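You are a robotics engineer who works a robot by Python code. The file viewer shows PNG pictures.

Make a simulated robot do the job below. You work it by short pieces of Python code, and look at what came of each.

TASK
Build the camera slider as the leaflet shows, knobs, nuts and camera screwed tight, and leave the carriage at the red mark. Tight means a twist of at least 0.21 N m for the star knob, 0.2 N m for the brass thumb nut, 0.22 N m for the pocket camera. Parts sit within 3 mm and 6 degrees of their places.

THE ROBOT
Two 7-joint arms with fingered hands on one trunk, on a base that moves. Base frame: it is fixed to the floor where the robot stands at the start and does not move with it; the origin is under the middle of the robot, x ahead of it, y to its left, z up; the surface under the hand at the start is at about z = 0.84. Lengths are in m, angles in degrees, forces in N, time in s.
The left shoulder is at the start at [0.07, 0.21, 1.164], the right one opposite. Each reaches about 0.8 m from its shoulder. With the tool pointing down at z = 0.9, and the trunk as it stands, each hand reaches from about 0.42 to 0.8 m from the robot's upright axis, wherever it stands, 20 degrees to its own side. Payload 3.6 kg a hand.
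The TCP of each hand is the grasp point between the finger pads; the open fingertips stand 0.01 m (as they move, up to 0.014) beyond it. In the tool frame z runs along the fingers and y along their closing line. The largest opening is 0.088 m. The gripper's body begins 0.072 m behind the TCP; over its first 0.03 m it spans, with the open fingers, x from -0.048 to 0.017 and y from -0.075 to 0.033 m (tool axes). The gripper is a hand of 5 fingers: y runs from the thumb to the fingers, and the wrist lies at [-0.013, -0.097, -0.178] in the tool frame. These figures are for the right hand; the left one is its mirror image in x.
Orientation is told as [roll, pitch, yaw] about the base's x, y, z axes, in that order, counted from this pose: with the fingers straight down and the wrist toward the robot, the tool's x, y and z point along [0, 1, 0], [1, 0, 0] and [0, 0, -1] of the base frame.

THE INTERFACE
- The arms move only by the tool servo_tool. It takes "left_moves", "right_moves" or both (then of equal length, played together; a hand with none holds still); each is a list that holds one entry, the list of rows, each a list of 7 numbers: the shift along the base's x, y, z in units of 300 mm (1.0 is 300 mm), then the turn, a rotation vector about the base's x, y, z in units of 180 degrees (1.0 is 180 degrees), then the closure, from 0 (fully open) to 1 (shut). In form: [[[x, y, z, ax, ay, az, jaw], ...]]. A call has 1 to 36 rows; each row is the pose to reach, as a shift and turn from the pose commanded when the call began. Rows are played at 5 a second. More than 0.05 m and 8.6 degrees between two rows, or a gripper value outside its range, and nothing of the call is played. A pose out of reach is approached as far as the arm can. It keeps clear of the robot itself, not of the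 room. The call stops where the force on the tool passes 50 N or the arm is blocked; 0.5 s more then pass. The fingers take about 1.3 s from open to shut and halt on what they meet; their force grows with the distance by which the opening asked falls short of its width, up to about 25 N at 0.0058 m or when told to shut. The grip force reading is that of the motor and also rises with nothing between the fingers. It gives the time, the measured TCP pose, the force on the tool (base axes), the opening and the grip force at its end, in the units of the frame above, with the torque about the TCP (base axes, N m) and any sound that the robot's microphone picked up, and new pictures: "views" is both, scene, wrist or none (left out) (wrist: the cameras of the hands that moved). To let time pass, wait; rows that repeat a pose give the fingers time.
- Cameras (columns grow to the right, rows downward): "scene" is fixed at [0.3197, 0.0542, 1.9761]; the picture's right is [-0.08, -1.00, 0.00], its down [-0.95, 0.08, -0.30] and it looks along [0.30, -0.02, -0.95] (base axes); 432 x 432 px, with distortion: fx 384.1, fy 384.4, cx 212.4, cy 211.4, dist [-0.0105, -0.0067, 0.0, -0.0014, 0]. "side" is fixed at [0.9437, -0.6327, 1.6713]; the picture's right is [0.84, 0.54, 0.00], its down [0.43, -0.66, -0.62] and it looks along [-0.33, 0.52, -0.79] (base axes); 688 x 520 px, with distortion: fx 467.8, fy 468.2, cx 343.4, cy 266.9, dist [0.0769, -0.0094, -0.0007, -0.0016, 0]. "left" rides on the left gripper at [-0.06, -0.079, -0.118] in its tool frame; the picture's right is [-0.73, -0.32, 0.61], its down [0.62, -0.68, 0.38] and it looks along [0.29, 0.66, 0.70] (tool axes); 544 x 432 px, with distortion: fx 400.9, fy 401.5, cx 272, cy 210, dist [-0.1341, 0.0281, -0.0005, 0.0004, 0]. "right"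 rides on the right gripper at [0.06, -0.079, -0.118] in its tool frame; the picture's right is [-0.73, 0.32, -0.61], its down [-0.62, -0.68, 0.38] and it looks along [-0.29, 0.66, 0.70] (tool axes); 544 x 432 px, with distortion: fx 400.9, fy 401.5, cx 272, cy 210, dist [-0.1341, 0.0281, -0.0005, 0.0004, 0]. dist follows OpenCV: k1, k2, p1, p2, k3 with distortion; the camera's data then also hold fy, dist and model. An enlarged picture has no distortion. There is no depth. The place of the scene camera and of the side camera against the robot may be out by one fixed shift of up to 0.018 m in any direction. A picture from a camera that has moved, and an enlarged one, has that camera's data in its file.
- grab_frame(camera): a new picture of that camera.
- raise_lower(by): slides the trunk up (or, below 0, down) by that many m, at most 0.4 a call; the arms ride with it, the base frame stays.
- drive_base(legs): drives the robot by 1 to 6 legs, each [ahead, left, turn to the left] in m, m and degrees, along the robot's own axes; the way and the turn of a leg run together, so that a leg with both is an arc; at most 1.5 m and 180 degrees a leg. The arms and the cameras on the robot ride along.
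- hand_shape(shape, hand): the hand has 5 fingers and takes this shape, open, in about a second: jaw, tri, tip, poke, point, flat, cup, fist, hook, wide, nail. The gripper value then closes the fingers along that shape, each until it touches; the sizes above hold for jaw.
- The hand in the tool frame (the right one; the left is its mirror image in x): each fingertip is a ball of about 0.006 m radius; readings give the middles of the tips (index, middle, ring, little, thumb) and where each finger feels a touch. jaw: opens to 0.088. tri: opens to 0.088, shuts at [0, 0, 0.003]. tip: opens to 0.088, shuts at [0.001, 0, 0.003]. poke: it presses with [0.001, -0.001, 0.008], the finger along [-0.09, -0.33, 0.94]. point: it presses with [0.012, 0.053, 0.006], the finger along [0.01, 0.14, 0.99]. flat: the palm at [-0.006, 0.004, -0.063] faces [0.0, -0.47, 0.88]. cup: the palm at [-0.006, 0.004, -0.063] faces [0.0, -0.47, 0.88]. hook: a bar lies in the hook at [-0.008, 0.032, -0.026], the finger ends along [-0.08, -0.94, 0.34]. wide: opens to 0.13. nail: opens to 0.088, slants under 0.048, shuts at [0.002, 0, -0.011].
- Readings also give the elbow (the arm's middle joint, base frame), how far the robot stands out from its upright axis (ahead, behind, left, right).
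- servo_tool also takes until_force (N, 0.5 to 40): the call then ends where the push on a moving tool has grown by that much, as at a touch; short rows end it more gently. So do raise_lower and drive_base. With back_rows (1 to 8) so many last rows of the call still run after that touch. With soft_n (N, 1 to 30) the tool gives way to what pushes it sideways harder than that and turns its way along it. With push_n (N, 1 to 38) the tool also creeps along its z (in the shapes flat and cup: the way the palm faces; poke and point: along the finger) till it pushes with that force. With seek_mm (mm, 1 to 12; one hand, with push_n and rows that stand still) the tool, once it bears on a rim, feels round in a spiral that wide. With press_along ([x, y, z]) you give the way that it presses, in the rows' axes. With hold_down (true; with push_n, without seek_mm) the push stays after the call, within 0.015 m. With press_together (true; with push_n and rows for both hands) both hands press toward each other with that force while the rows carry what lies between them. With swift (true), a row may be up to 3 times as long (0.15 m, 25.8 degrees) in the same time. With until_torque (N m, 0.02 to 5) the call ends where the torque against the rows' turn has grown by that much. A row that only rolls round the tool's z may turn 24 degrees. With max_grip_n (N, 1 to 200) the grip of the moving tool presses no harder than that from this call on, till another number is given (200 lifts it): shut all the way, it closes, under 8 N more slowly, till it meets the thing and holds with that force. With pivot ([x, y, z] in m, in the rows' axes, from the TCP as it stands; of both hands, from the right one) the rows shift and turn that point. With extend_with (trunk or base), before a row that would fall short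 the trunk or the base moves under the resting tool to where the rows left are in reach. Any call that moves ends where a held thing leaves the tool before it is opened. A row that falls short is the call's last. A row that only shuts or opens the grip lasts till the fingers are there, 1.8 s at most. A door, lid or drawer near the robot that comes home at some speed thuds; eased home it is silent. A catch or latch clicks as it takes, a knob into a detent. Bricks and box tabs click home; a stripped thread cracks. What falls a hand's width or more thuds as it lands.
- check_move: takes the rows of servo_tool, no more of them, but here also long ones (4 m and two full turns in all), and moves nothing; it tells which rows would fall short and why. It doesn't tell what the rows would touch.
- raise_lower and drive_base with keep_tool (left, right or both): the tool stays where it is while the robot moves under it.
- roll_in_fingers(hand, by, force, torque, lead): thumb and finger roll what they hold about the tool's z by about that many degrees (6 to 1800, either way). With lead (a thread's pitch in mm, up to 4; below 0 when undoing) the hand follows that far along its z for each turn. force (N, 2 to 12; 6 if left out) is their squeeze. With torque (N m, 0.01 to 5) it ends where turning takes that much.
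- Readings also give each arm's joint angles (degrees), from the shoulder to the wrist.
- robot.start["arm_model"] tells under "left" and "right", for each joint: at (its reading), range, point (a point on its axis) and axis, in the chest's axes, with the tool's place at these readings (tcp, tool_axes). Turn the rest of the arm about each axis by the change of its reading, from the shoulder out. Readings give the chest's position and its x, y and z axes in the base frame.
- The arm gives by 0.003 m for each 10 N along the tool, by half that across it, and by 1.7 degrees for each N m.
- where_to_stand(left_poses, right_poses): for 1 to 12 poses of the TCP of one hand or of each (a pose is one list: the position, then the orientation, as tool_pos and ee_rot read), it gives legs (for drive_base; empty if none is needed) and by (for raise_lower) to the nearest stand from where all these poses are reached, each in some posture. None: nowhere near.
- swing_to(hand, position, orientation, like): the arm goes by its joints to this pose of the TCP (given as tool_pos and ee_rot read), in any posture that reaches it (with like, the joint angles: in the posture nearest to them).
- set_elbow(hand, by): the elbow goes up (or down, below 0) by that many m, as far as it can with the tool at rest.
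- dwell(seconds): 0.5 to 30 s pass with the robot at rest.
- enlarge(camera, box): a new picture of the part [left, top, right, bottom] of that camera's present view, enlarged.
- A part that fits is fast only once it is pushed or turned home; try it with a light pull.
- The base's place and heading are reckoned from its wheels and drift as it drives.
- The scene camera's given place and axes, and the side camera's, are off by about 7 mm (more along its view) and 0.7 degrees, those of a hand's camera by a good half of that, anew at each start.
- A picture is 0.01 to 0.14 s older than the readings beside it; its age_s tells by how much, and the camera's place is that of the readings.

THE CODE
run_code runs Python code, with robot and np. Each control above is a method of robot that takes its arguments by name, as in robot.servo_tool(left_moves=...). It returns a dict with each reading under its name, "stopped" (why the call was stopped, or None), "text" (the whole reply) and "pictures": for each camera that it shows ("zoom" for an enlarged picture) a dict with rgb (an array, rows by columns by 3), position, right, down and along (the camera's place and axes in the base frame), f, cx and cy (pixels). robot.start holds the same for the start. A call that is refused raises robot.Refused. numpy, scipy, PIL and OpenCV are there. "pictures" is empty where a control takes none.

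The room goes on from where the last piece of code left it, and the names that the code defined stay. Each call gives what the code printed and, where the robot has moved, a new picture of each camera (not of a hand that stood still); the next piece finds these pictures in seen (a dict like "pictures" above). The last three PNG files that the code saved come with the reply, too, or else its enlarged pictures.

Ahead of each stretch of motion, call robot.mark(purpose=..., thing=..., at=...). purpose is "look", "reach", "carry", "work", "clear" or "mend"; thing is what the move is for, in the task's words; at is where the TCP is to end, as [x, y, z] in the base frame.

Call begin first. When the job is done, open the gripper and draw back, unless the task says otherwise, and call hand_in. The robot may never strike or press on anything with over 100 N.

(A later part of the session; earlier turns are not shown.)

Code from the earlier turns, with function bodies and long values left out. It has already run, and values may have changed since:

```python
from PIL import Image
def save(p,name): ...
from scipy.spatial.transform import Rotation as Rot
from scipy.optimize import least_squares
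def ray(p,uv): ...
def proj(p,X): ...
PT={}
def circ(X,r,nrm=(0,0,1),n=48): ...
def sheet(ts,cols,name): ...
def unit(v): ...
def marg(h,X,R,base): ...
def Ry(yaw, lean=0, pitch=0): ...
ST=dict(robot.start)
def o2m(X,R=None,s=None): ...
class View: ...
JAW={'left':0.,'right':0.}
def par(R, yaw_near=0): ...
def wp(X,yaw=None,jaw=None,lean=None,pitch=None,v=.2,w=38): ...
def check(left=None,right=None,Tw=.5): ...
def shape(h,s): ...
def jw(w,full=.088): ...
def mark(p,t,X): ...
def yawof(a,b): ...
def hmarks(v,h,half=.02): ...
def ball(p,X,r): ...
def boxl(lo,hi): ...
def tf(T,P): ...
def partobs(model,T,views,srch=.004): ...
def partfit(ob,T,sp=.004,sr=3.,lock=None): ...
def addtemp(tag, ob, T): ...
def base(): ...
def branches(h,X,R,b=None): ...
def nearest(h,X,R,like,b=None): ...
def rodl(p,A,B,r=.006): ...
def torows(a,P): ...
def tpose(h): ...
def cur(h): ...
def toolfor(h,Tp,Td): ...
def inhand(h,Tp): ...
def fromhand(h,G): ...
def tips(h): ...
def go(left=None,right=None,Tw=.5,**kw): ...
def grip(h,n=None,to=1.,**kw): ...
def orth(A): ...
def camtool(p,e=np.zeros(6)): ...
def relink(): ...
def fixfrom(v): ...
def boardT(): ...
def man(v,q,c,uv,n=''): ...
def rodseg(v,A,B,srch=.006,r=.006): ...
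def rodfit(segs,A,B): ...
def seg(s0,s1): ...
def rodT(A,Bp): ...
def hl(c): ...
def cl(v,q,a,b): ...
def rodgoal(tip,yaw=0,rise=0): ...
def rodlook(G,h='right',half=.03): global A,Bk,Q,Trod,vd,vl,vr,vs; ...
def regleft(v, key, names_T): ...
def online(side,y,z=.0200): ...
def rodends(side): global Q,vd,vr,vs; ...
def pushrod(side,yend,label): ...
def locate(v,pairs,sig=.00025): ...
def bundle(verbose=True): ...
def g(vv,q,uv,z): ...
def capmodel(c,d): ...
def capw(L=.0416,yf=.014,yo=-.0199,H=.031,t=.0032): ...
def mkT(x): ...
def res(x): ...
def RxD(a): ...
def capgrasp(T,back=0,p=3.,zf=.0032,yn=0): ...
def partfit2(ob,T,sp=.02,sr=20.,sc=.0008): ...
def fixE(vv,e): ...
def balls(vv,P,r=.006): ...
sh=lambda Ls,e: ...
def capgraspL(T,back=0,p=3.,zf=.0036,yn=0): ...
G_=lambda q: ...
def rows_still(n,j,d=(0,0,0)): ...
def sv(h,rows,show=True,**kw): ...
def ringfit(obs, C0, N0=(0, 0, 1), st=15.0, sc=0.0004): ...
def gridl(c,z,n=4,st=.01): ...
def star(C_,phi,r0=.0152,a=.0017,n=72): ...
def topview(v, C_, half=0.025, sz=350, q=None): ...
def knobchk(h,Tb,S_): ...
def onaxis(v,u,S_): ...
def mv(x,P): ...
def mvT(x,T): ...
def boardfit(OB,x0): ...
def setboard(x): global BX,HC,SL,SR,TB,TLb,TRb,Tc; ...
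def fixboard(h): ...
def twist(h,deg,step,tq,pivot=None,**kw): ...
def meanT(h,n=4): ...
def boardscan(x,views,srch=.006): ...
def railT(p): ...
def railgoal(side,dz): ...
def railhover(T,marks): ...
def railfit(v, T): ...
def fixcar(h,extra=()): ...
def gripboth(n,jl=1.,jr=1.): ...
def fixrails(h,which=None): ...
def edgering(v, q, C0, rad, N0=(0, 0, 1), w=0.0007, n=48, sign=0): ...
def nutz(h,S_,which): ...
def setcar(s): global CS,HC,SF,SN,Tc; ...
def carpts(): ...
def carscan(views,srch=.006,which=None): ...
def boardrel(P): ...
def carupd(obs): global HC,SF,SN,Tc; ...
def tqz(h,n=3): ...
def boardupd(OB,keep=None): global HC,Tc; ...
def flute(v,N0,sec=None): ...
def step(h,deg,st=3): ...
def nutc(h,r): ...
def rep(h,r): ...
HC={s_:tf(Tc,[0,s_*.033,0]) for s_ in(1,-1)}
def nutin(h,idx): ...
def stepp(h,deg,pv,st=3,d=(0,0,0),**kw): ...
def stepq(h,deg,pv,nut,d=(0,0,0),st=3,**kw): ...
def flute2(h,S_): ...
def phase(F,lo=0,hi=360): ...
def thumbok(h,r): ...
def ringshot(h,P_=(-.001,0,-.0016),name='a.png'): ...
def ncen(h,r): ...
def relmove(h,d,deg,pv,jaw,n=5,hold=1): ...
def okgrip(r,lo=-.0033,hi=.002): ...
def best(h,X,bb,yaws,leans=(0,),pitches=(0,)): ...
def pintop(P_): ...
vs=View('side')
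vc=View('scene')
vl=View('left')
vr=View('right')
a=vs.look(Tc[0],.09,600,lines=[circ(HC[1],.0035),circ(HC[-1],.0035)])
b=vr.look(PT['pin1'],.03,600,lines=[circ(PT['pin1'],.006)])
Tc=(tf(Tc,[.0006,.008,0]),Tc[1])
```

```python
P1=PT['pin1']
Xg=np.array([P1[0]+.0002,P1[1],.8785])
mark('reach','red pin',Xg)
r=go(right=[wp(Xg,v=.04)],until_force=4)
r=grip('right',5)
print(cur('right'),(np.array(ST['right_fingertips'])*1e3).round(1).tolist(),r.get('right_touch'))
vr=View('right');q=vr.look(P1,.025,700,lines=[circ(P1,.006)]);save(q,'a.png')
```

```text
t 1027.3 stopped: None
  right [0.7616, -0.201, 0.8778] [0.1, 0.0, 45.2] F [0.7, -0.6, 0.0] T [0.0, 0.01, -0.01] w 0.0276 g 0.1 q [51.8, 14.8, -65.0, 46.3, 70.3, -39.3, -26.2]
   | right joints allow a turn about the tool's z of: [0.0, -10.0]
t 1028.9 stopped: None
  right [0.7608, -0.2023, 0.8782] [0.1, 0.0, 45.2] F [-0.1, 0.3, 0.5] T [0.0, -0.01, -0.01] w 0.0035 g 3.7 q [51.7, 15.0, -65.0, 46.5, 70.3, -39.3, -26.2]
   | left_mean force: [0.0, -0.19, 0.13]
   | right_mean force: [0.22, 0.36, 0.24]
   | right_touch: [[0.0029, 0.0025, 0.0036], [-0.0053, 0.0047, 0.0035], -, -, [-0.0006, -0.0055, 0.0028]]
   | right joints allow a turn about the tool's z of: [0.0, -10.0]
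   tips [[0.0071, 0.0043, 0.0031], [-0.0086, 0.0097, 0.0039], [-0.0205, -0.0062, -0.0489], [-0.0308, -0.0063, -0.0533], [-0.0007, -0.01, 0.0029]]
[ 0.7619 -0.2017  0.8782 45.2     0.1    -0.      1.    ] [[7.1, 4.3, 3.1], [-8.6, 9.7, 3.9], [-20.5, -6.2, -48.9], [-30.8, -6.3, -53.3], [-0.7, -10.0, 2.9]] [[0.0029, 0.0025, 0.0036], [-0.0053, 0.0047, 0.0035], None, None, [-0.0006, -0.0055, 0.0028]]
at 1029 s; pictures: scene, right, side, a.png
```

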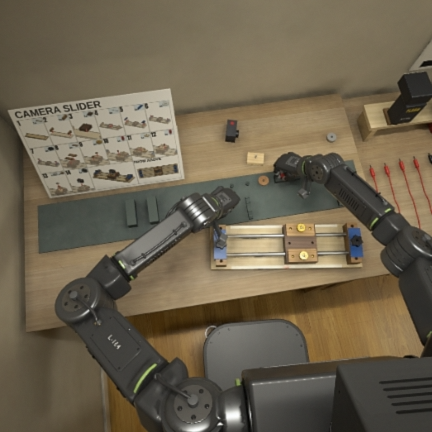

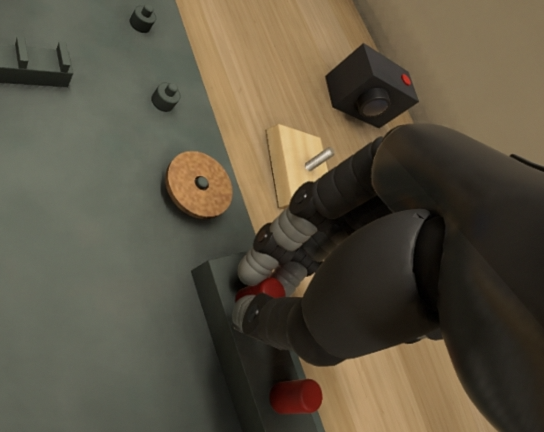

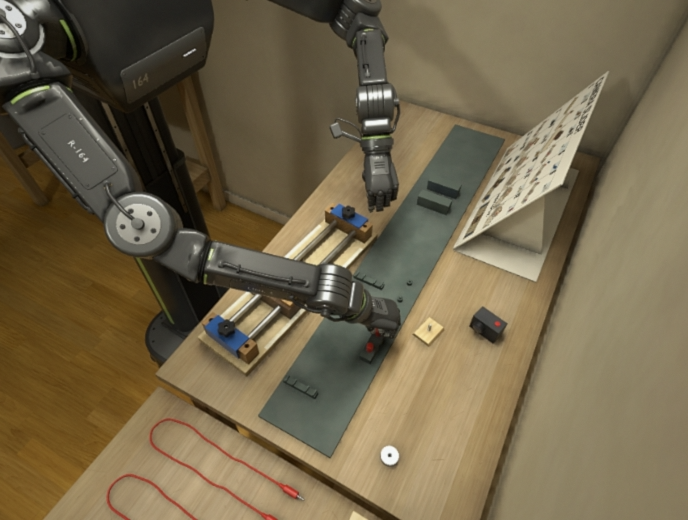

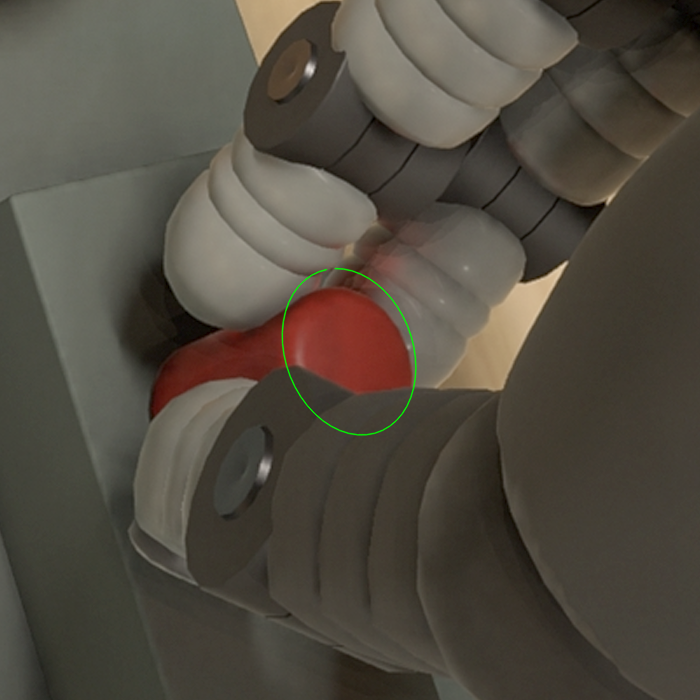

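```python
X=cur('right')[:3]
pin_t=np.array([-.003,.0005,0])
yw=86
Xh=HC[1]+[0,0,.018+.009+.006]-Ry(yw)@pin_t
mark('carry','red pin',HC[1]+[0,0,.018])
r=go(right=[wp(X+[0,0,.016],v=.03)])
print(r.get('right_touch'),(np.array(ST['right_fingertips'])*1e3).round(1).tolist())
vs=View('side');vr=View('right');X=cur('right')[:3]
Image.fromarray(np.hstack([vs.look(X-[0,0,.01],.03,600)['rgb'],vr.look(X-[0,0,.01],.025,600)['rgb']]).astype(np.uint8)).save('a.png')
print(Xh)
```

```text
t 1030.6 stopped: None
  right [0.7616, -0.2019, 0.8942] [0.1, 0.0, 45.2] F [-0.8, 0.0, 0.3] T [0.01, -0.01, 0.02] w 0.0045 g 3.8 q [53.3, 17.3, -67.5, 50.6, 70.4, -40.2, -22.3]
   | right_touch: [[0.0027, 0.0015, 0.003], [-0.0049, 0.0051, 0.003], -, -, [-0.0001, -0.0059, 0.0022]]
   | right joints allow a turn about the tool's z of: [100.0, -20.0]
[[0.0027, 0.0015, 0.003], [-0.0049, 0.0051, 0.003], None, None, [-0.0001, -0.0059, 0.0022]] [[7.1, 4.3, 3.1], [-7.0, 7.8, 3.5], [-21.3, -5.0, -50.5], [-30.2, -6.2, -55.7], [0.7, -10.7, 2.1]]
[ 0.5437 -0.1879  0.9301]
at 1031 s; pictures: scene, right, side, a.png
```

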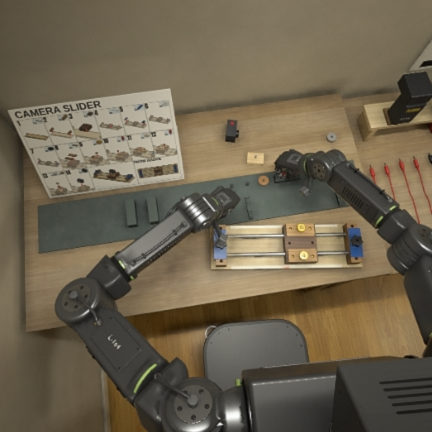

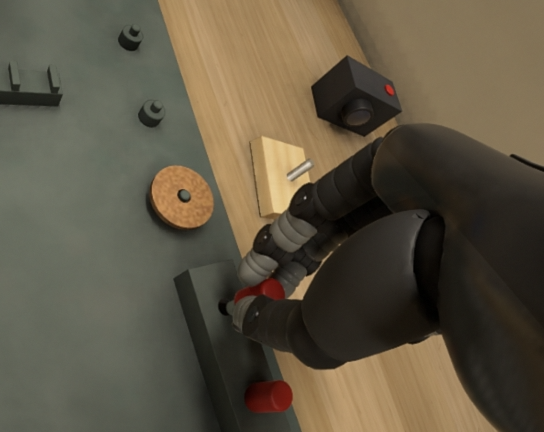

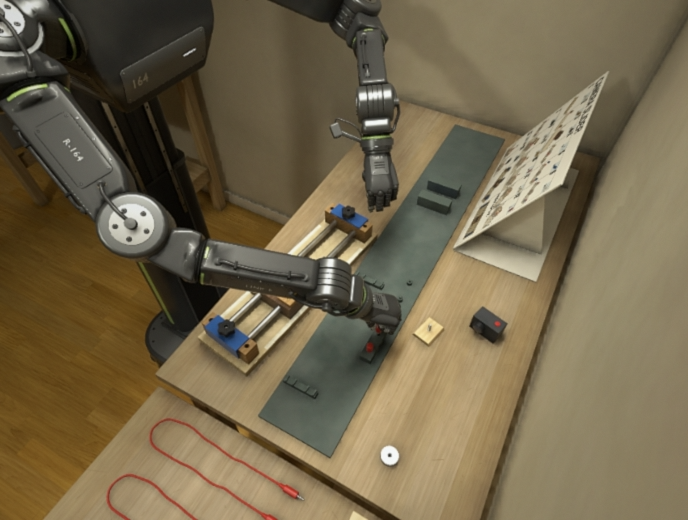

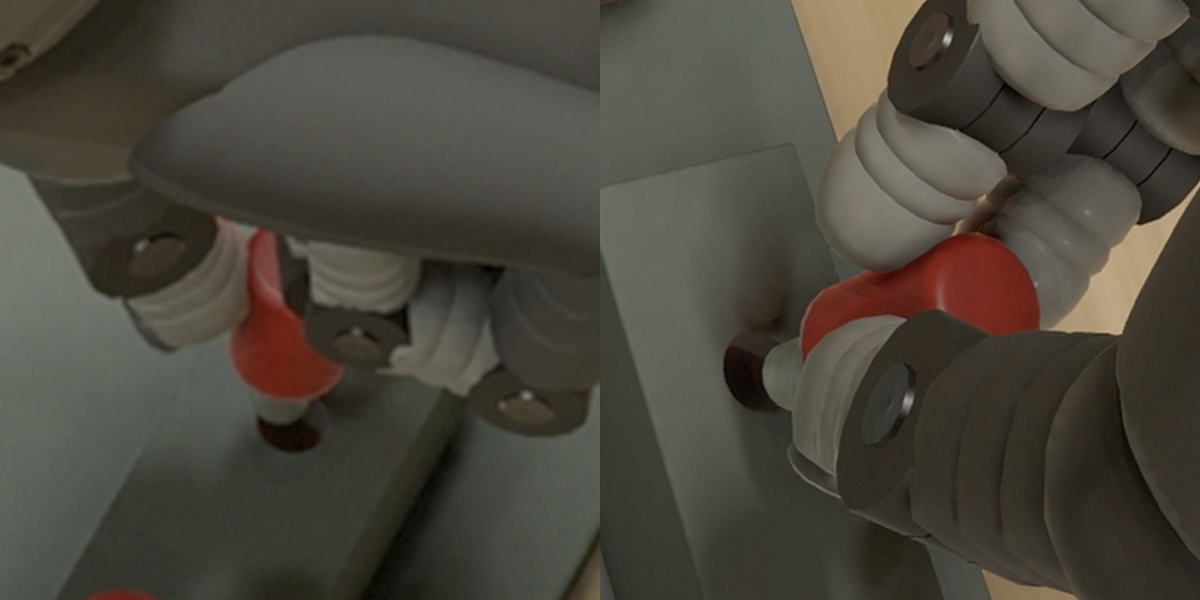

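```python
X,R=tpose('right')
def pinlines(Ptop,N=np.array([0,0,1.]),L=.012):
    return [circ(Ptop,.006,N),circ(Ptop-N*.018,.006,N),circ(Ptop-N*(.018+L),.0028,N)]
Pt=X+R@np.array([-.0028,-.0006,-.001])
qa=vs.look(Pt-[0,0,.018],.02,700,lines=pinlines(Pt));qb=vr.look(Pt-[0,0,.014],.02,700,lines=pinlines(Pt))
g=lambda im:(255*(im/255.)**.6).astype(np.uint8)
Image.fromarray(np.hstack([g(qa['rgb']),g(qb['rgb'])])).save('a.png')
Image.fromarray(np.hstack([g(qa['clean']),g(qb['clean'])])).save('b.png')
```

```text
at 1031 s; pictures: a.png, b.png
```

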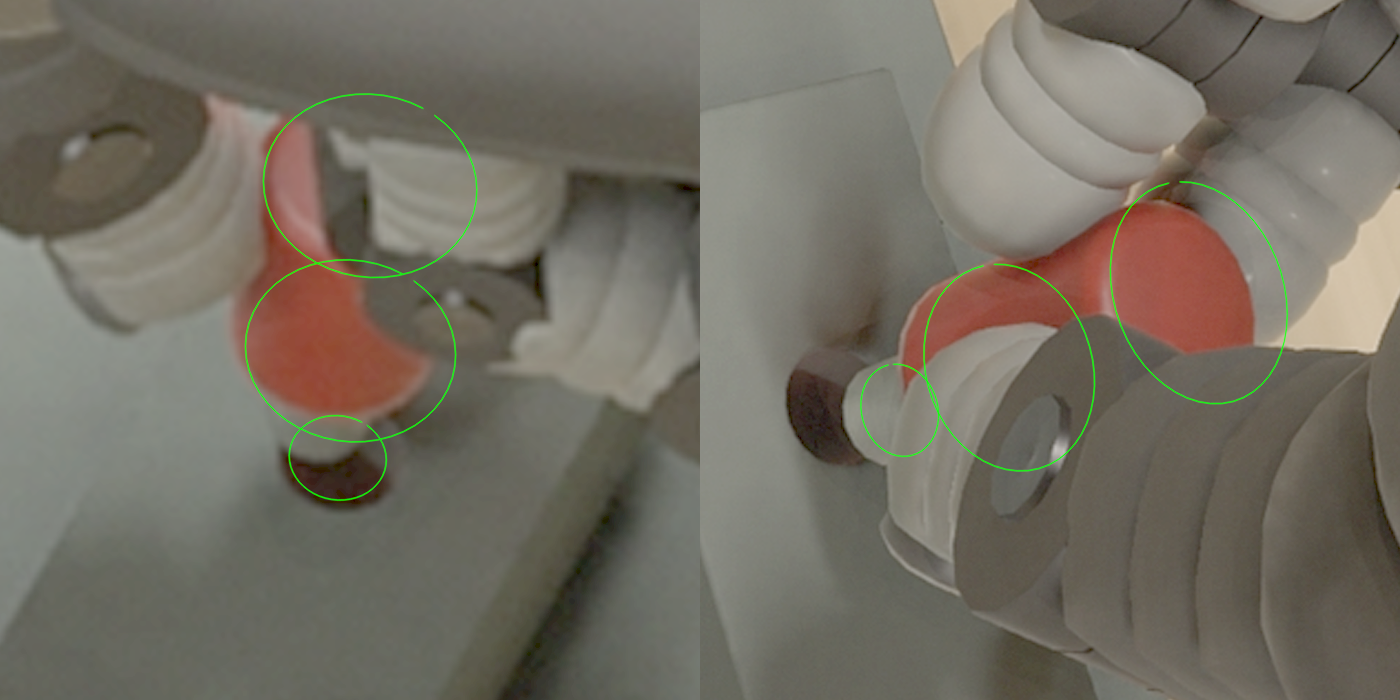

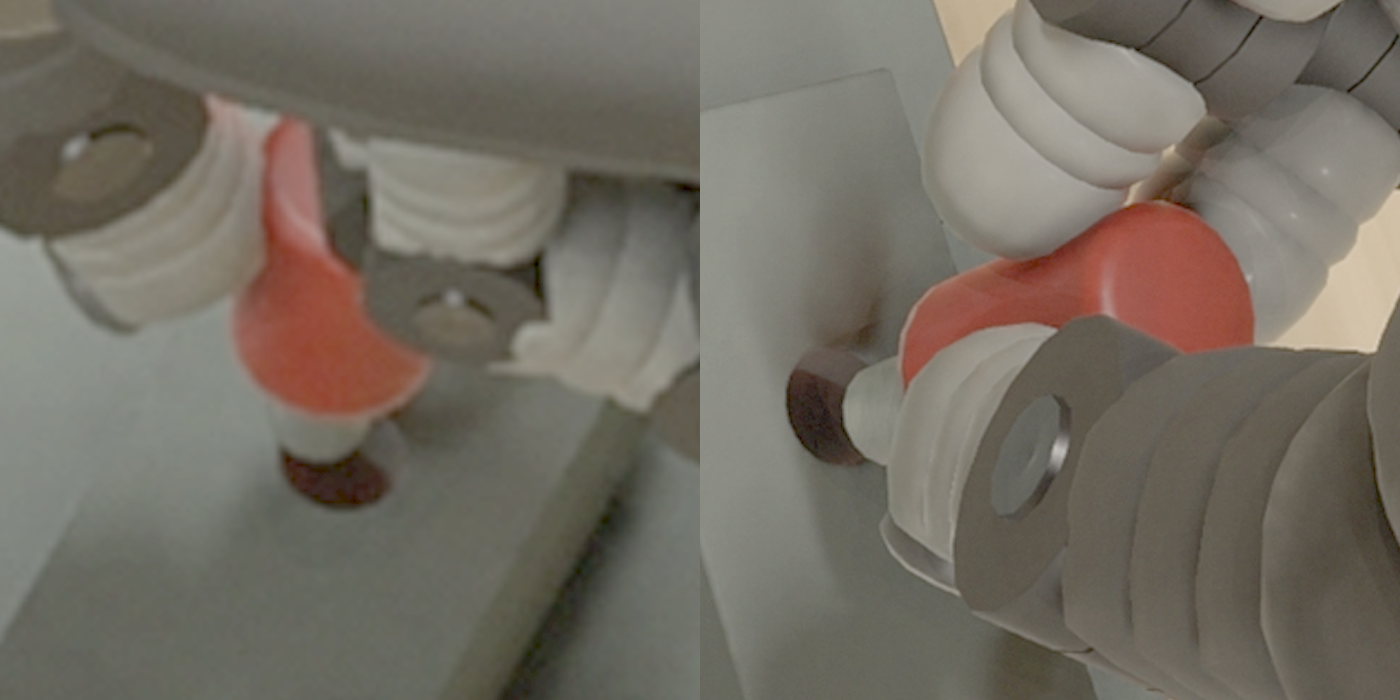

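```python
def pinfit(obs,P0,fix=None):
    # obs: (view,q,part,[uv]) part 0 top,1 head bottom,2 tip
    rs=[]
    for v,q,k,uvs in obs:
        c=v.c()
        for uv in uvs:
            o,d=ray(c,v.tov(q,uv));rs.append((np.array(o),unit(d),k,v.cam in('left','right')))
    def mk(x): return P0+x[:3],Rot.from_rotvec([x[3],x[4],0]).apply([0,0,1.])
    def res(x):
        C_,N=mk(x);out=[]
        for o,d,k,hand in rs:
            o=o+(x[5:8] if hand else 0);hh=[-.0004,-.018,-.018-PL-x[9]][k];rad=[PR+x[8]-.0001,PR+x[8],PS+x[10]][k]
            Cc=C_+N*hh;t=(Cc-o)@N/(d@N);out.append((np.linalg.norm(o+t*d-Cc)-rad)*1000)
        return np.array(out)
    sg=np.array([.005]*3+[.1]*2+[.0005]*3+([.0005,.003,.0004] if not fix else [1e-5]*3))
    s=least_squares(lambda x:np.r_[res(x)/.15,x/sg],np.zeros(11),x_scale=1e-3);C_,N=mk(s.x)
    print('top',C_.round(4),'tilt',np.degrees(s.x[3:5]).round(1),'rms',res(s.x).std().round(2),'cam',(s.x[5:8]*1e3).round(1),'r,L,rs',((s.x[8:]+[PR,PL,PS])*1e3).round(2))
    return C_,N,s.x
PR,PL,PS=.0058,.011,.0026
C_,N,x=pinfit([(vr,qb,0,[(460,202),(500,215),(535,260),(553,320)]),(vr,qb,1,[(202,385),(200,345),(215,310),(240,287)]),(vs,qa,1,[(235,320),(245,365),(275,400),(330,416),(385,408),(428,372)]),(vs,qa,0,[(263,170),(272,130)]),
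 (vr,qb,2,[(143,410),(150,382),(155,445),(180,463)]),(vs,qa,2,[(282,445),(300,459),(325,463),(355,452)])],Pt)
Xc,Rc=o2m(*camtool(vr.virt));Xc=Xc+x[5:8]
tip=C_-N*(.018+PL+x[9]);print('tip',tip,'in tool',((tip-Xc)@Rc*1e3).round(1),'top in tool',((C_-Xc)@Rc*1e3).round(1),'N tool',(N@Rc).round(3),Xc,X)
```

```text
top [ 0.7624 -0.2035  0.895 ] tilt [0.2 1.7] rms 0.06 cam [0.4 0.9 0.4] r,L,rs [ 5.7  10.25  2.86]
tip [ 0.7616 -0.2034  0.8668] in tool [-2.  -0.6 26.4] top in tool [-2.5 -0.1 -1.8] N tool [-0.02   0.015 -1.   ] [ 0.7607 -0.2016  0.8932] [ 0.7617 -0.2018  0.8942]
at 1031 s; pictures: none, as the robot has not moved
```

```python
tipT=np.array([-.002,-.0006,.0264]);topT=np.array([-.0025,-.0001,-.0018])
H1=tf(Tc,[0,.033-.0005,0])
Xh=H1+[0,0,.0055]-Ry(86)@tipT
X=cur('right')[:3]
r=go(right=[wp(X+[-.01,0,.035],v=.12),wp([X[0]-.06,X[1]+.005,.958],yaw=58),wp(Xh+[.012,0,.028],yaw=84),wp(Xh+[0,0,.012],yaw=86,v=.08),wp(Xh,v=.04)])
print(r.get('right_touch'),(np.array(ST['right_fingertips'])*1e3).round(1).tolist())
vs=View('side');vr=View('right');vl=View('left');vc=View('scene')
X,R=o2m(*camtool(vr.virt));Pt=X+R@topT;Np=unit(R@(topT-tipT))
def pinlines(Ptop,N=np.array([0,0,1.]),L=.0103):
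    return [circ(Ptop,.0057,N),circ(Ptop-N*.018,.0057,N),circ(Ptop-N*(.018+L),.00286,N)]
ls=pinlines(Pt,Np)+[circ(H1,.0035)]
qs=[v.look(H1+[0,0,.012],.025,600,lines=ls) for v in (vr,vs,vl,vc)]
sheet([g(q['rgb']) for q in qs],2,'a.png')
```

```text
t 1034.2 stopped: None
  right [0.5438, -0.1876, 0.9289] [0.2, 0.1, 86.0] F [0.0, -0.2, -0.7] T [-0.01, -0.01, 0.01] w 0.0047 g 3.5 q [44.3, 41.7, -73.4, 103.3, 75.0, -50.9, -35.8]
   | right_touch: [[0.003, 0.0015, 0.0032], [-0.0059, 0.0045, 0.0042], -, -, [-0.0011, -0.0064, 0.0019]]
   | right joints allow a turn about the tool's z of: [80.0, -160.0]
[[0.003, 0.0015, 0.0032], [-0.0059, 0.0045, 0.0042], None, None, [-0.0011, -0.0064, 0.0019]] [[7.1, 4.3, 3.1], [-8.3, 7.8, 4.0], [-21.0, -5.1, -51.2], [-30.9, -6.0, -57.3], [0.7, -10.7, 2.1]]
at 1034 s; pictures: scene, right, side, a.png
```

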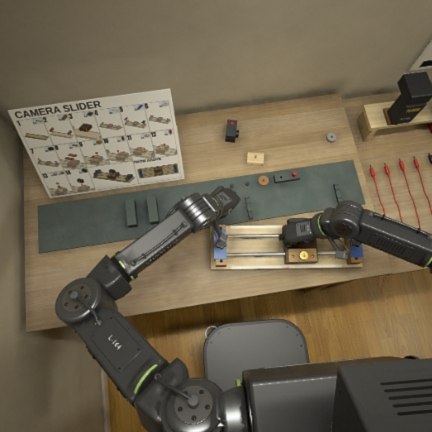

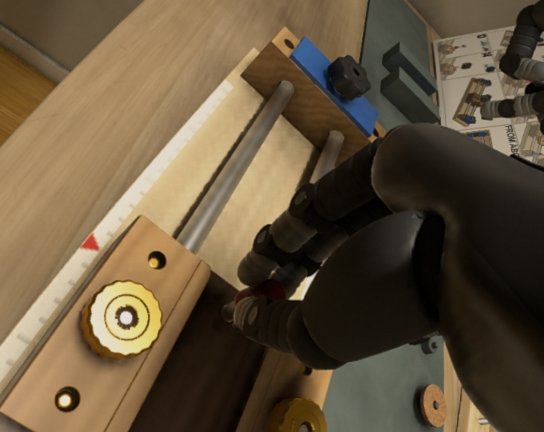

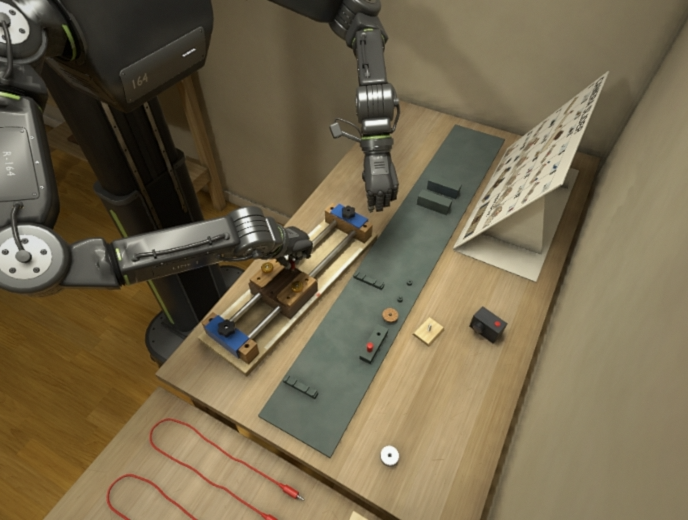

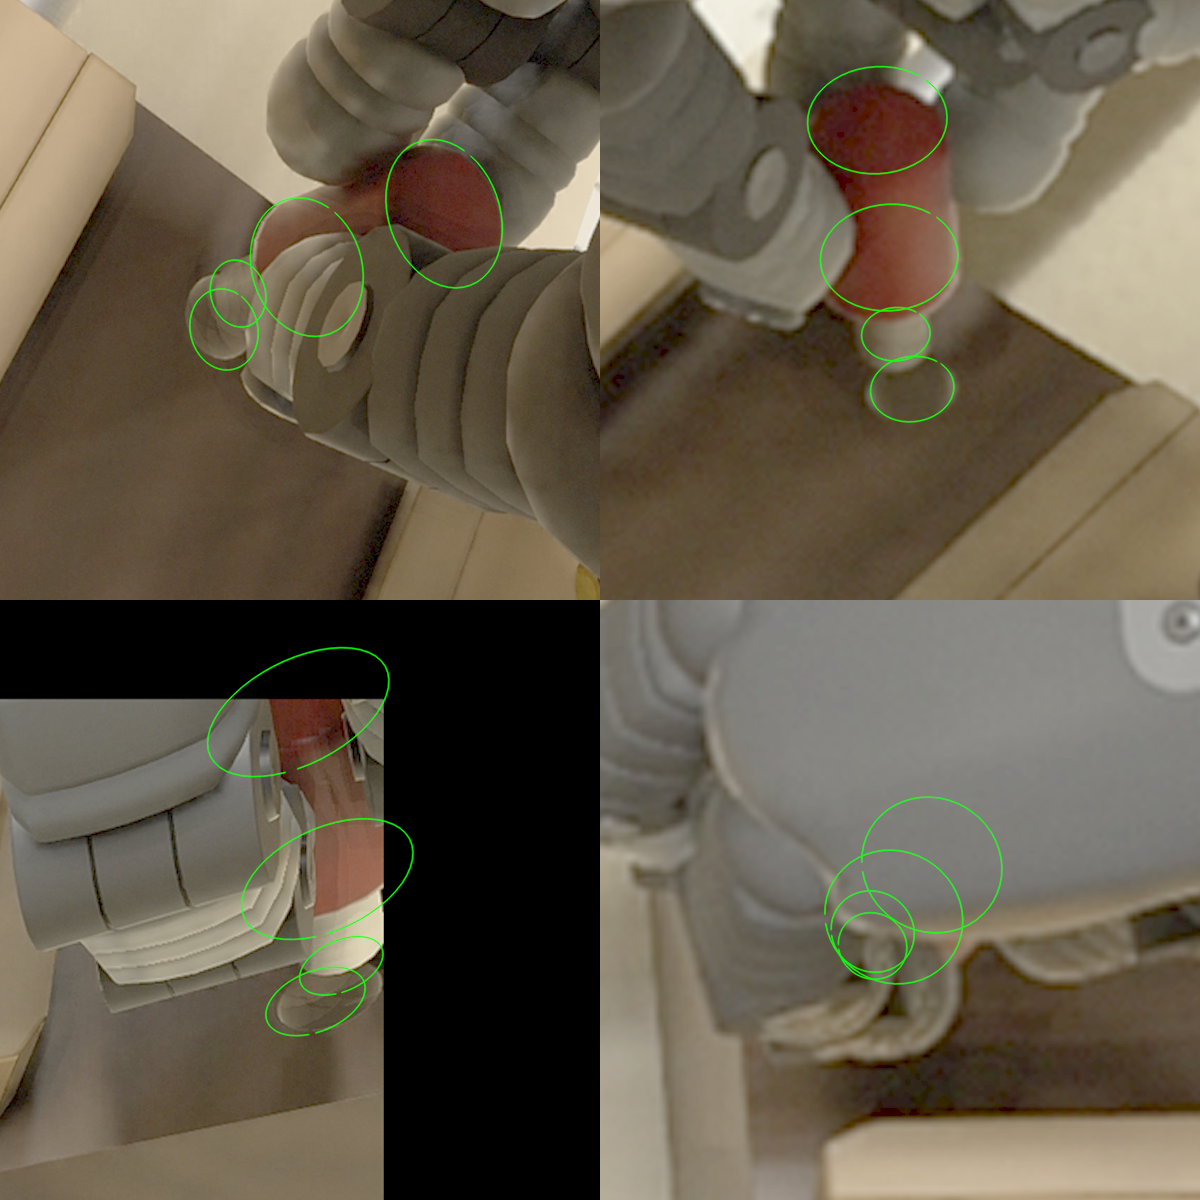

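```python
qs=[v.look(H1+[0,0,.003],.008,500,lines=ls) for v in (vr,vs,vl)]
def stretch(im):
    im=im.astype(float);lo,hi=np.percentile(im,1),np.percentile(im,97);return (255*np.clip((im-lo)/(hi-lo),0,1)**.7).astype(np.uint8)
sheet([stretch(q['clean']) for q in qs]+[g(q['rgb']) for q in qs],3,'a.png')
```

```text
at 1034 s; pictures: a.png
```

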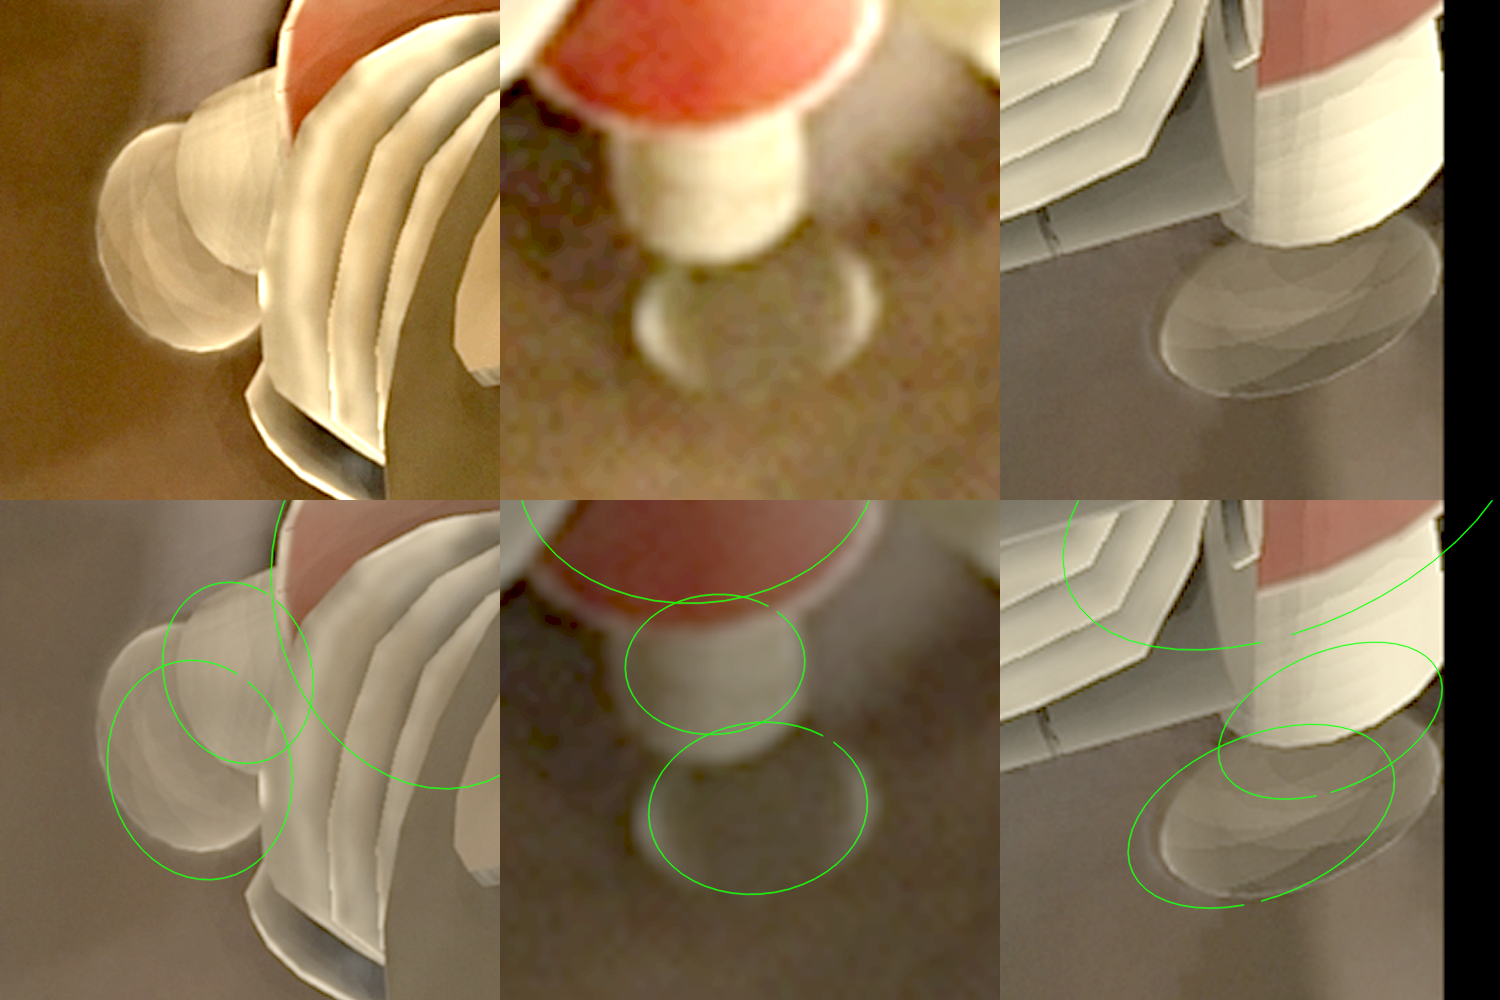

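```python
def reloff(items,H):
    def res(d):
        out=[]
        for q,uh,ut in items:
            px=q['f']/np.dot(H-q['position'],q['along'])
            out+=list(((proj(q,H+d)-proj(q,H))-(np.array(ut)-uh))/px*1e3)
        return np.array(out)
    s=least_squares(res,np.zeros(3),x_scale=1e-3);print('offset mm',(s.x*1e3).round(2),'res',res(s.x).round(2));return s.x
d=reloff([(qs[0],(191,237),(252,183.5)),(qs[1],(257,312),(211,194)),(qs[2],(300,304),(334,167))],H1)
print(cur('right'))
```

```text
offset mm [-1.27 -0.06  5.46] res [-0.06  0.04 -0.04 -0.09 -0.07  0.03]
[ 0.5443 -0.1875  0.9289 86.      0.2     0.1     1.    ]
at 1034 s; pictures: none, as the robot has not moved
```

```python
X=cur('right')[:3];X1=X-d*[1,1,0]
r=go(right=[wp(X1+[0,0,-.002],v=.01),wp(X1+[0,0,-.0175],v=.012)],until_force=3)
print(cur('right'),'down',(X[2]-cur('right')[2])*1e3,r.get('right_touch'))
vs=View('side');vr=View('right');vl=View('left')
ls=pinlines(H1+[0,0,.018])
qs=[v.look(H1+[0,0,.008],.018,500,lines=ls[:2]) for v in (vr,vs,vl)]
sheet([g(q['rgb']) for q in qs],3,'a.png')
```

```text
t 1036.6 stopped: None
  right [0.5455, -0.1864, 0.9132] [0.1, 0.1, 86.0] F [-0.2, -0.3, 3.3] T [-0.01, -0.01, 0.02] w 0.0047 g 3.7 q [43.2, 40.5, -73.8, 100.5, 75.1, -49.5, -38.0]
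   | right_touch: [[0.0026, 0.0025, 0.0028], [-0.0046, 0.0056, 0.0041], -, -, [-0.0006, -0.0059, 0.0023]]
   | right joints allow a turn about the tool's z of: [80.0, -160.0]
[ 0.5455 -0.1869  0.9123 86.      0.1     0.1     1.    ] down 16.61822119917744 [[0.0026, 0.0025, 0.0028], [-0.0046, 0.0056, 0.0041], None, None, [-0.0006, -0.0059, 0.0023]]
at 1037 s; pictures: scene, right, side, a.png
```

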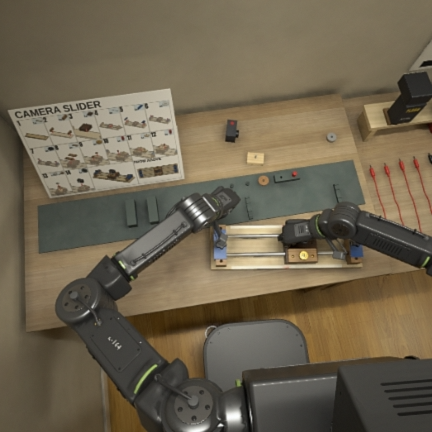

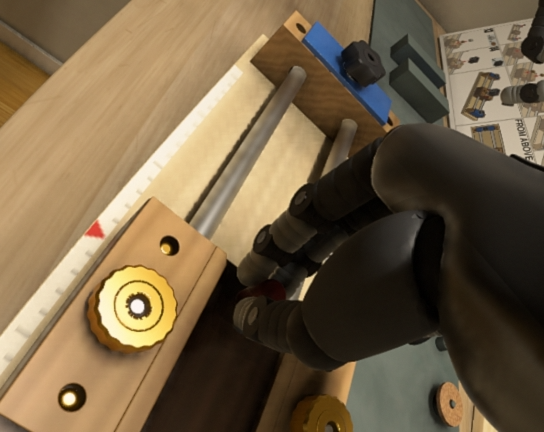

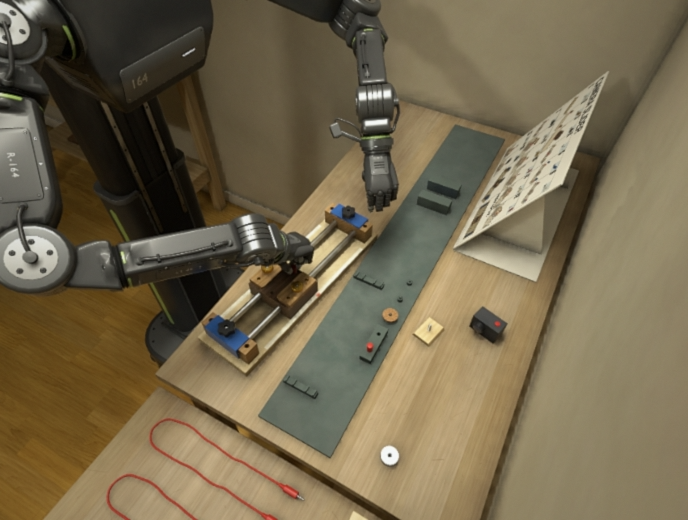

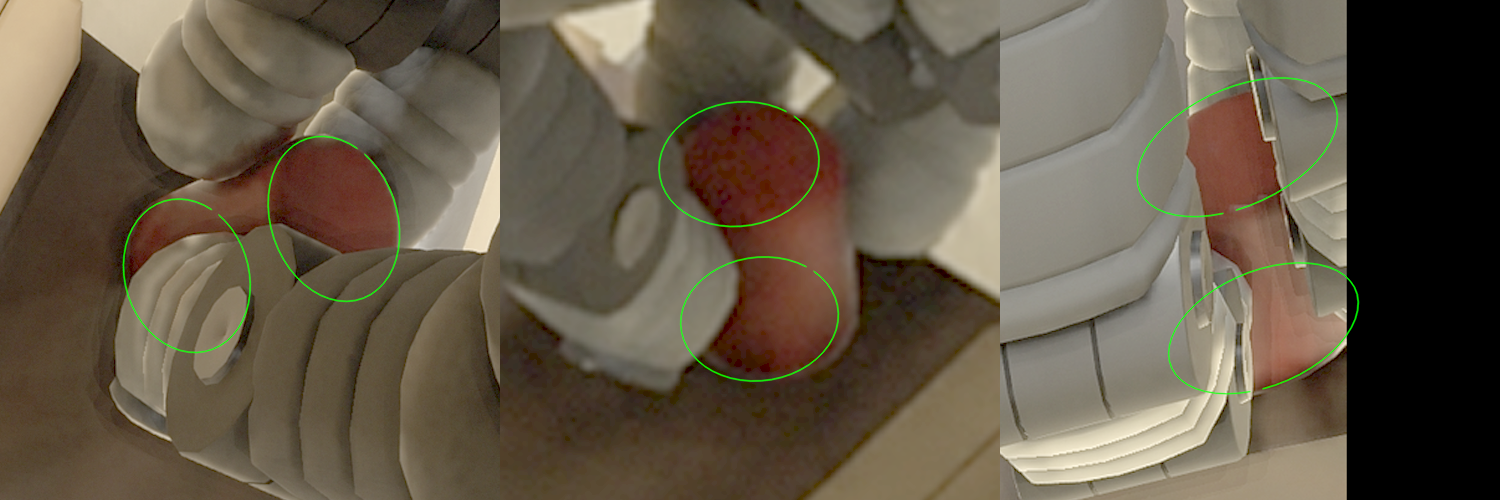

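```python
vc=View('scene');vs=View('side')
PLc=np.array([.841,-.133,.850])
Image.fromarray(np.hstack([topview(vc,PLc,.04,500),topview(vs,PLc,.04,500),g(vs.look(PLc,.04,500)['rgb'])])).save('a.png')
b0=base();print(b0)
for h,yws in(('left',(-40,-30,-20,-10,0)),('right',(0,10,20,30,40))):
  for dz in(.144,.07,0,-.04,-.08,-.12):
    b=(b0[0],b0[1],b0[2],1.1867+dz)
    print(h,dz,[(yw,)+tuple(int(marg(h,X_,Ry(yw+dy),b)) for X_,dy in((PLc+[0,0,.018],0),(PLc+[0,0,.07],0),(np.array([.538,-.30,.925]),6),(np.array([.545,-.2,.925]),6))) for yw in yws])
```

```text
(np.float64(0.13399997670892563), np.float64(-0.12319997971637091), np.float64(1.5267158425909673e-06), 1.3322)
left 0.144 [(-40, -99, -99, 19, 26), (-30, -99, -99, 14, 20), (-20, -99, -99, 10, 15), (-10, -99, -99, 6, 13), (0, -99, -99, 2, 10)]
left 0.07 [(-40, -99, -99, 17, 24), (-30, -99, -99, 13, 21), (-20, -99, -99, 9, 17), (-10, -99, 0, 5, 15), (0, -99, -99, 2, 11)]
left 0 [(-40, -99, 4, 18, 26), (-30, -99, 16, 14, 22), (-20, 9, 20, 9, 20), (-10, 10, 21, 6, 17), (0, 7, 19, 2, 12)]
left -0.04 [(-40, -99, 12, 18, 24), (-30, 14, 20, 15, 24), (-20, 19, 24, 10, 22), (-10, 20, 23, 7, 18), (0, 17, 21, 3, 14)]
left -0.08 [(-40, 11, 15, 18, 24), (-30, 19, 22, 15, 24), (-20, 23, 25, 11, 23), (-10, 23, 24, 7, 20), (0, 20, 21, 4, 16)]
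left -0.12 [(-40, 14, 14, 19, 24), (-30, 22, 22, 16, 24), (-20, 25, 25, 13, 25), (-10, 24, 23, 9, 21), (0, 21, 20, 5, 18)]
right 0.144 [(0, -99, -99, 20, 13), (10, -99, -99, 20, 19), (20, -99, -99, 22, 25), (30, -99, -99, 24, 26), (40, -99, -99, 27, 28)]
right 0.07 [(0, -99, 10, 9, 12), (10, -99, 12, 10, 15), (20, -99, 10, 12, 15), (30, -99, -99, 14, 17), (40, -99, -99, 17, 19)]
right 0 [(0, 16, 23, 3, 9), (10, 17, 26, 4, 9), (20, 16, 25, 6, 9), (30, 9, 21, 8, 11), (40, -99, 12, 11, 13)]
right -0.04 [(0, 23, 24, 1, 7), (10, 25, 27, 2, 7), (20, 23, 28, 4, 7), (30, 19, 25, 6, 9), (40, 9, 17, 9, 11)]
right -0.08 [(0, 24, 24, 0, 6), (10, 27, 27, 1, 6), (20, 27, 28, 3, 7), (30, 24, 26, 5, 8), (40, 16, 19, 8, 10)]
right -0.12 [(0, 24, 23, 0, 7), (10, 27, 26, 1, 6), (20, 29, 28, 3, 7), (30, 26, 26, 6, 9), (40, 19, 19, 9, 11)]
at 1037 s; pictures: a.png
```

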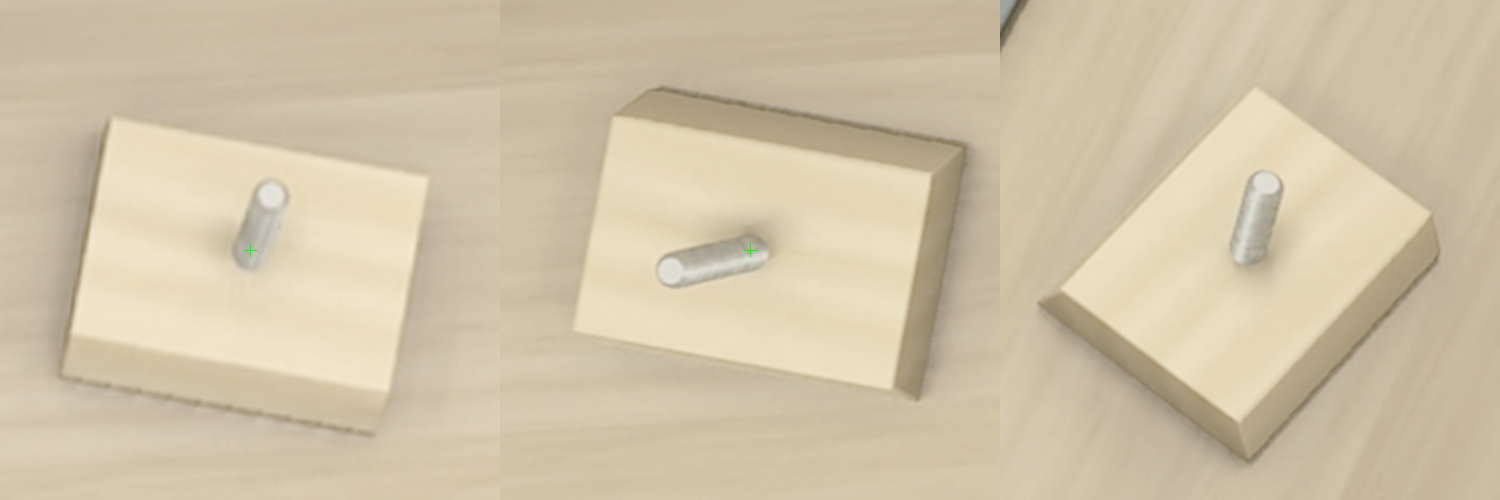

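```python
for dz in(.144,.07,0,-.04,-.08):
    b=(b0[0],b0[1],b0[2],1.1867+dz)
    print(dz,'R pin2 insert',[(yw,int(marg('right',np.array([.544,-.216,.915]),Ry(yw),b)),int(marg('right',np.array([.544,-.216,.96]),Ry(yw),b))) for yw in(45,60,75,86,100,115)])
    print('     R wait',[(X_,yw,int(marg('right',np.array(X_),Ry(yw),b))) for X_,yw in(([.62,-.47,.97],60),([.66,-.47,.97],45),([.70,-.42,.97],45),([.62,-.52,.97],45))])
    print('     L cork',[(yw,int(marg('left',np.array([.759,-.147,.86]),Ry(yw),b)),int(marg('left',np.array([.547,-.183,.94]),Ry(yw),b))) for yw in(-10,-20,-30,-45,-60)])
print(PT['pin2'],PT['cork'])
```

```text
0.144 R pin2 insert [(45, 29, 22), (60, 33, 26), (75, 38, 31), (86, 42, 36), (100, 40, 40), (115, 33, 33)]
     R wait [([0.62, -0.47, 0.97], 60, 39), ([0.66, -0.47, 0.97], 45, 47), ([0.7, -0.42, 0.97], 45, 45), ([0.62, -0.52, 0.97], 45, 45)]
     L cork [(-10, 20, 15), (-20, 21, 18), (-30, 18, 22), (-45, 5, 31), (-60, -99, 38)]
0.07 R pin2 insert [(45, 19, 14), (60, 23, 19), (75, 28, 24), (86, 32, 28), (100, 38, 34), (115, 32, 31)]
     R wait [([0.62, -0.47, 0.97], 60, 33), ([0.66, -0.47, 0.97], 45, 39), ([0.7, -0.42, 0.97], 45, 41), ([0.62, -0.52, 0.97], 45, 36)]
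     L cork [(-10, 29, 16), (-20, 30, 19), (-30, 31, 23), (-45, 31, 29), (-60, 24, 32)]
0 R pin2 insert [(45, 12, 10), (60, 17, 15), (75, 22, 20), (86, 26, 24), (100, 32, 30), (115, 30, 27)]
     R wait [([0.62, -0.47, 0.97], 60, 27), ([0.66, -0.47, 0.97], 45, 34), ([0.7, -0.42, 0.97], 45, 36), ([0.62, -0.52, 0.97], 45, 31)]
     L cork [(-10, 30, 20), (-20, 33, 22), (-30, 35, 23), (-45, 36, 24), (-60, 34, 27)]
-0.04 R pin2 insert [(45, 10, 9), (60, 15, 14), (75, 20, 19), (86, 24, 23), (100, 30, 29), (115, 27, 24)]
     R wait [([0.62, -0.47, 0.97], 60, 29), ([0.66, -0.47, 0.97], 45, 27), ([0.7, -0.42, 0.97], 45, 33), ([0.62, -0.52, 0.97], 45, 35)]
     L cork [(-10, 30, 23), (-20, 34, 22), (-30, 36, 22), (-45, 37, 23), (-60, 36, 26)]
-0.08 R pin2 insert [(45, 9, 10), (60, 14, 14), (75, 19, 19), (86, 23, 24), (100, 29, 27), (115, 25, 23)]
     R wait [([0.62, -0.47, 0.97], 60, 28), ([0.66, -0.47, 0.97], 45, 26), ([0.7, -0.42, 0.97], 45, 29), ([0.62, -0.52, 0.97], 45, 32)]
     L cork [(-10, 30, 23), (-20, 34, 22), (-30, 36, 22), (-45, 38, 22), (-60, 36, 25)]
[ 0.7652 -0.2418  0.8791] [ 0.759  -0.1471  0.8566]
at 1037 s; pictures: none, as the robot has not moved
```

```python
X=cur('right')[:3];P2=PT['pin2']
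mark('clear','red pin',X+[0,0,.035])
JAW['right']=jw(.006)
r=go(right=[wp(X+[0,0,.0008],jaw=jw(.022),v=.01),wp(X+[0,0,.035],jaw=jw(.027),v=.08)],show=False)
Xg2=np.array([P2[0],P2[1],.8802])-Ry(45)@np.array([-.001,0,0])
mark('reach','second red pin',Xg2)
r=go(right=[wp(X+[.04,-.008,.048],yaw=76),wp(Xg2+[-.04,.005,.05],yaw=47),wp(Xg2+[0,0,.02],yaw=45,v=.1)])
vs=View('side');vr=View('right');vl=View('left');vc=View('scene')
ls=pinlines(H1+[0,0,.018])
qs=[vr.look(P2,.025,500,lines=[circ(P2,.0057),circ(P2-[0,0,.018],.0057)])]+[v.look(H1+[0,0,.008],.018,500,lines=ls[:2]) for v in (vs,vl,vc)]
sheet([g(q['rgb']) for q in qs],2,'a.png')
```

```text
t 1041.3 stopped: None
  right [0.7646, -0.2409, 0.8989] [0.5, 0.1, 45.1] F [-0.1, 0.2, -0.2] T [-0.01, 0.01, 0.0] w 0.0247 g 0.1 q [52.5, 21.2, -64.0, 51.8, 73.5, -42.4, -27.7]
   | right joints allow a turn about the tool's z of: [110.0, -20.0]
at 1041 s; pictures: scene, right, side, a.png
```

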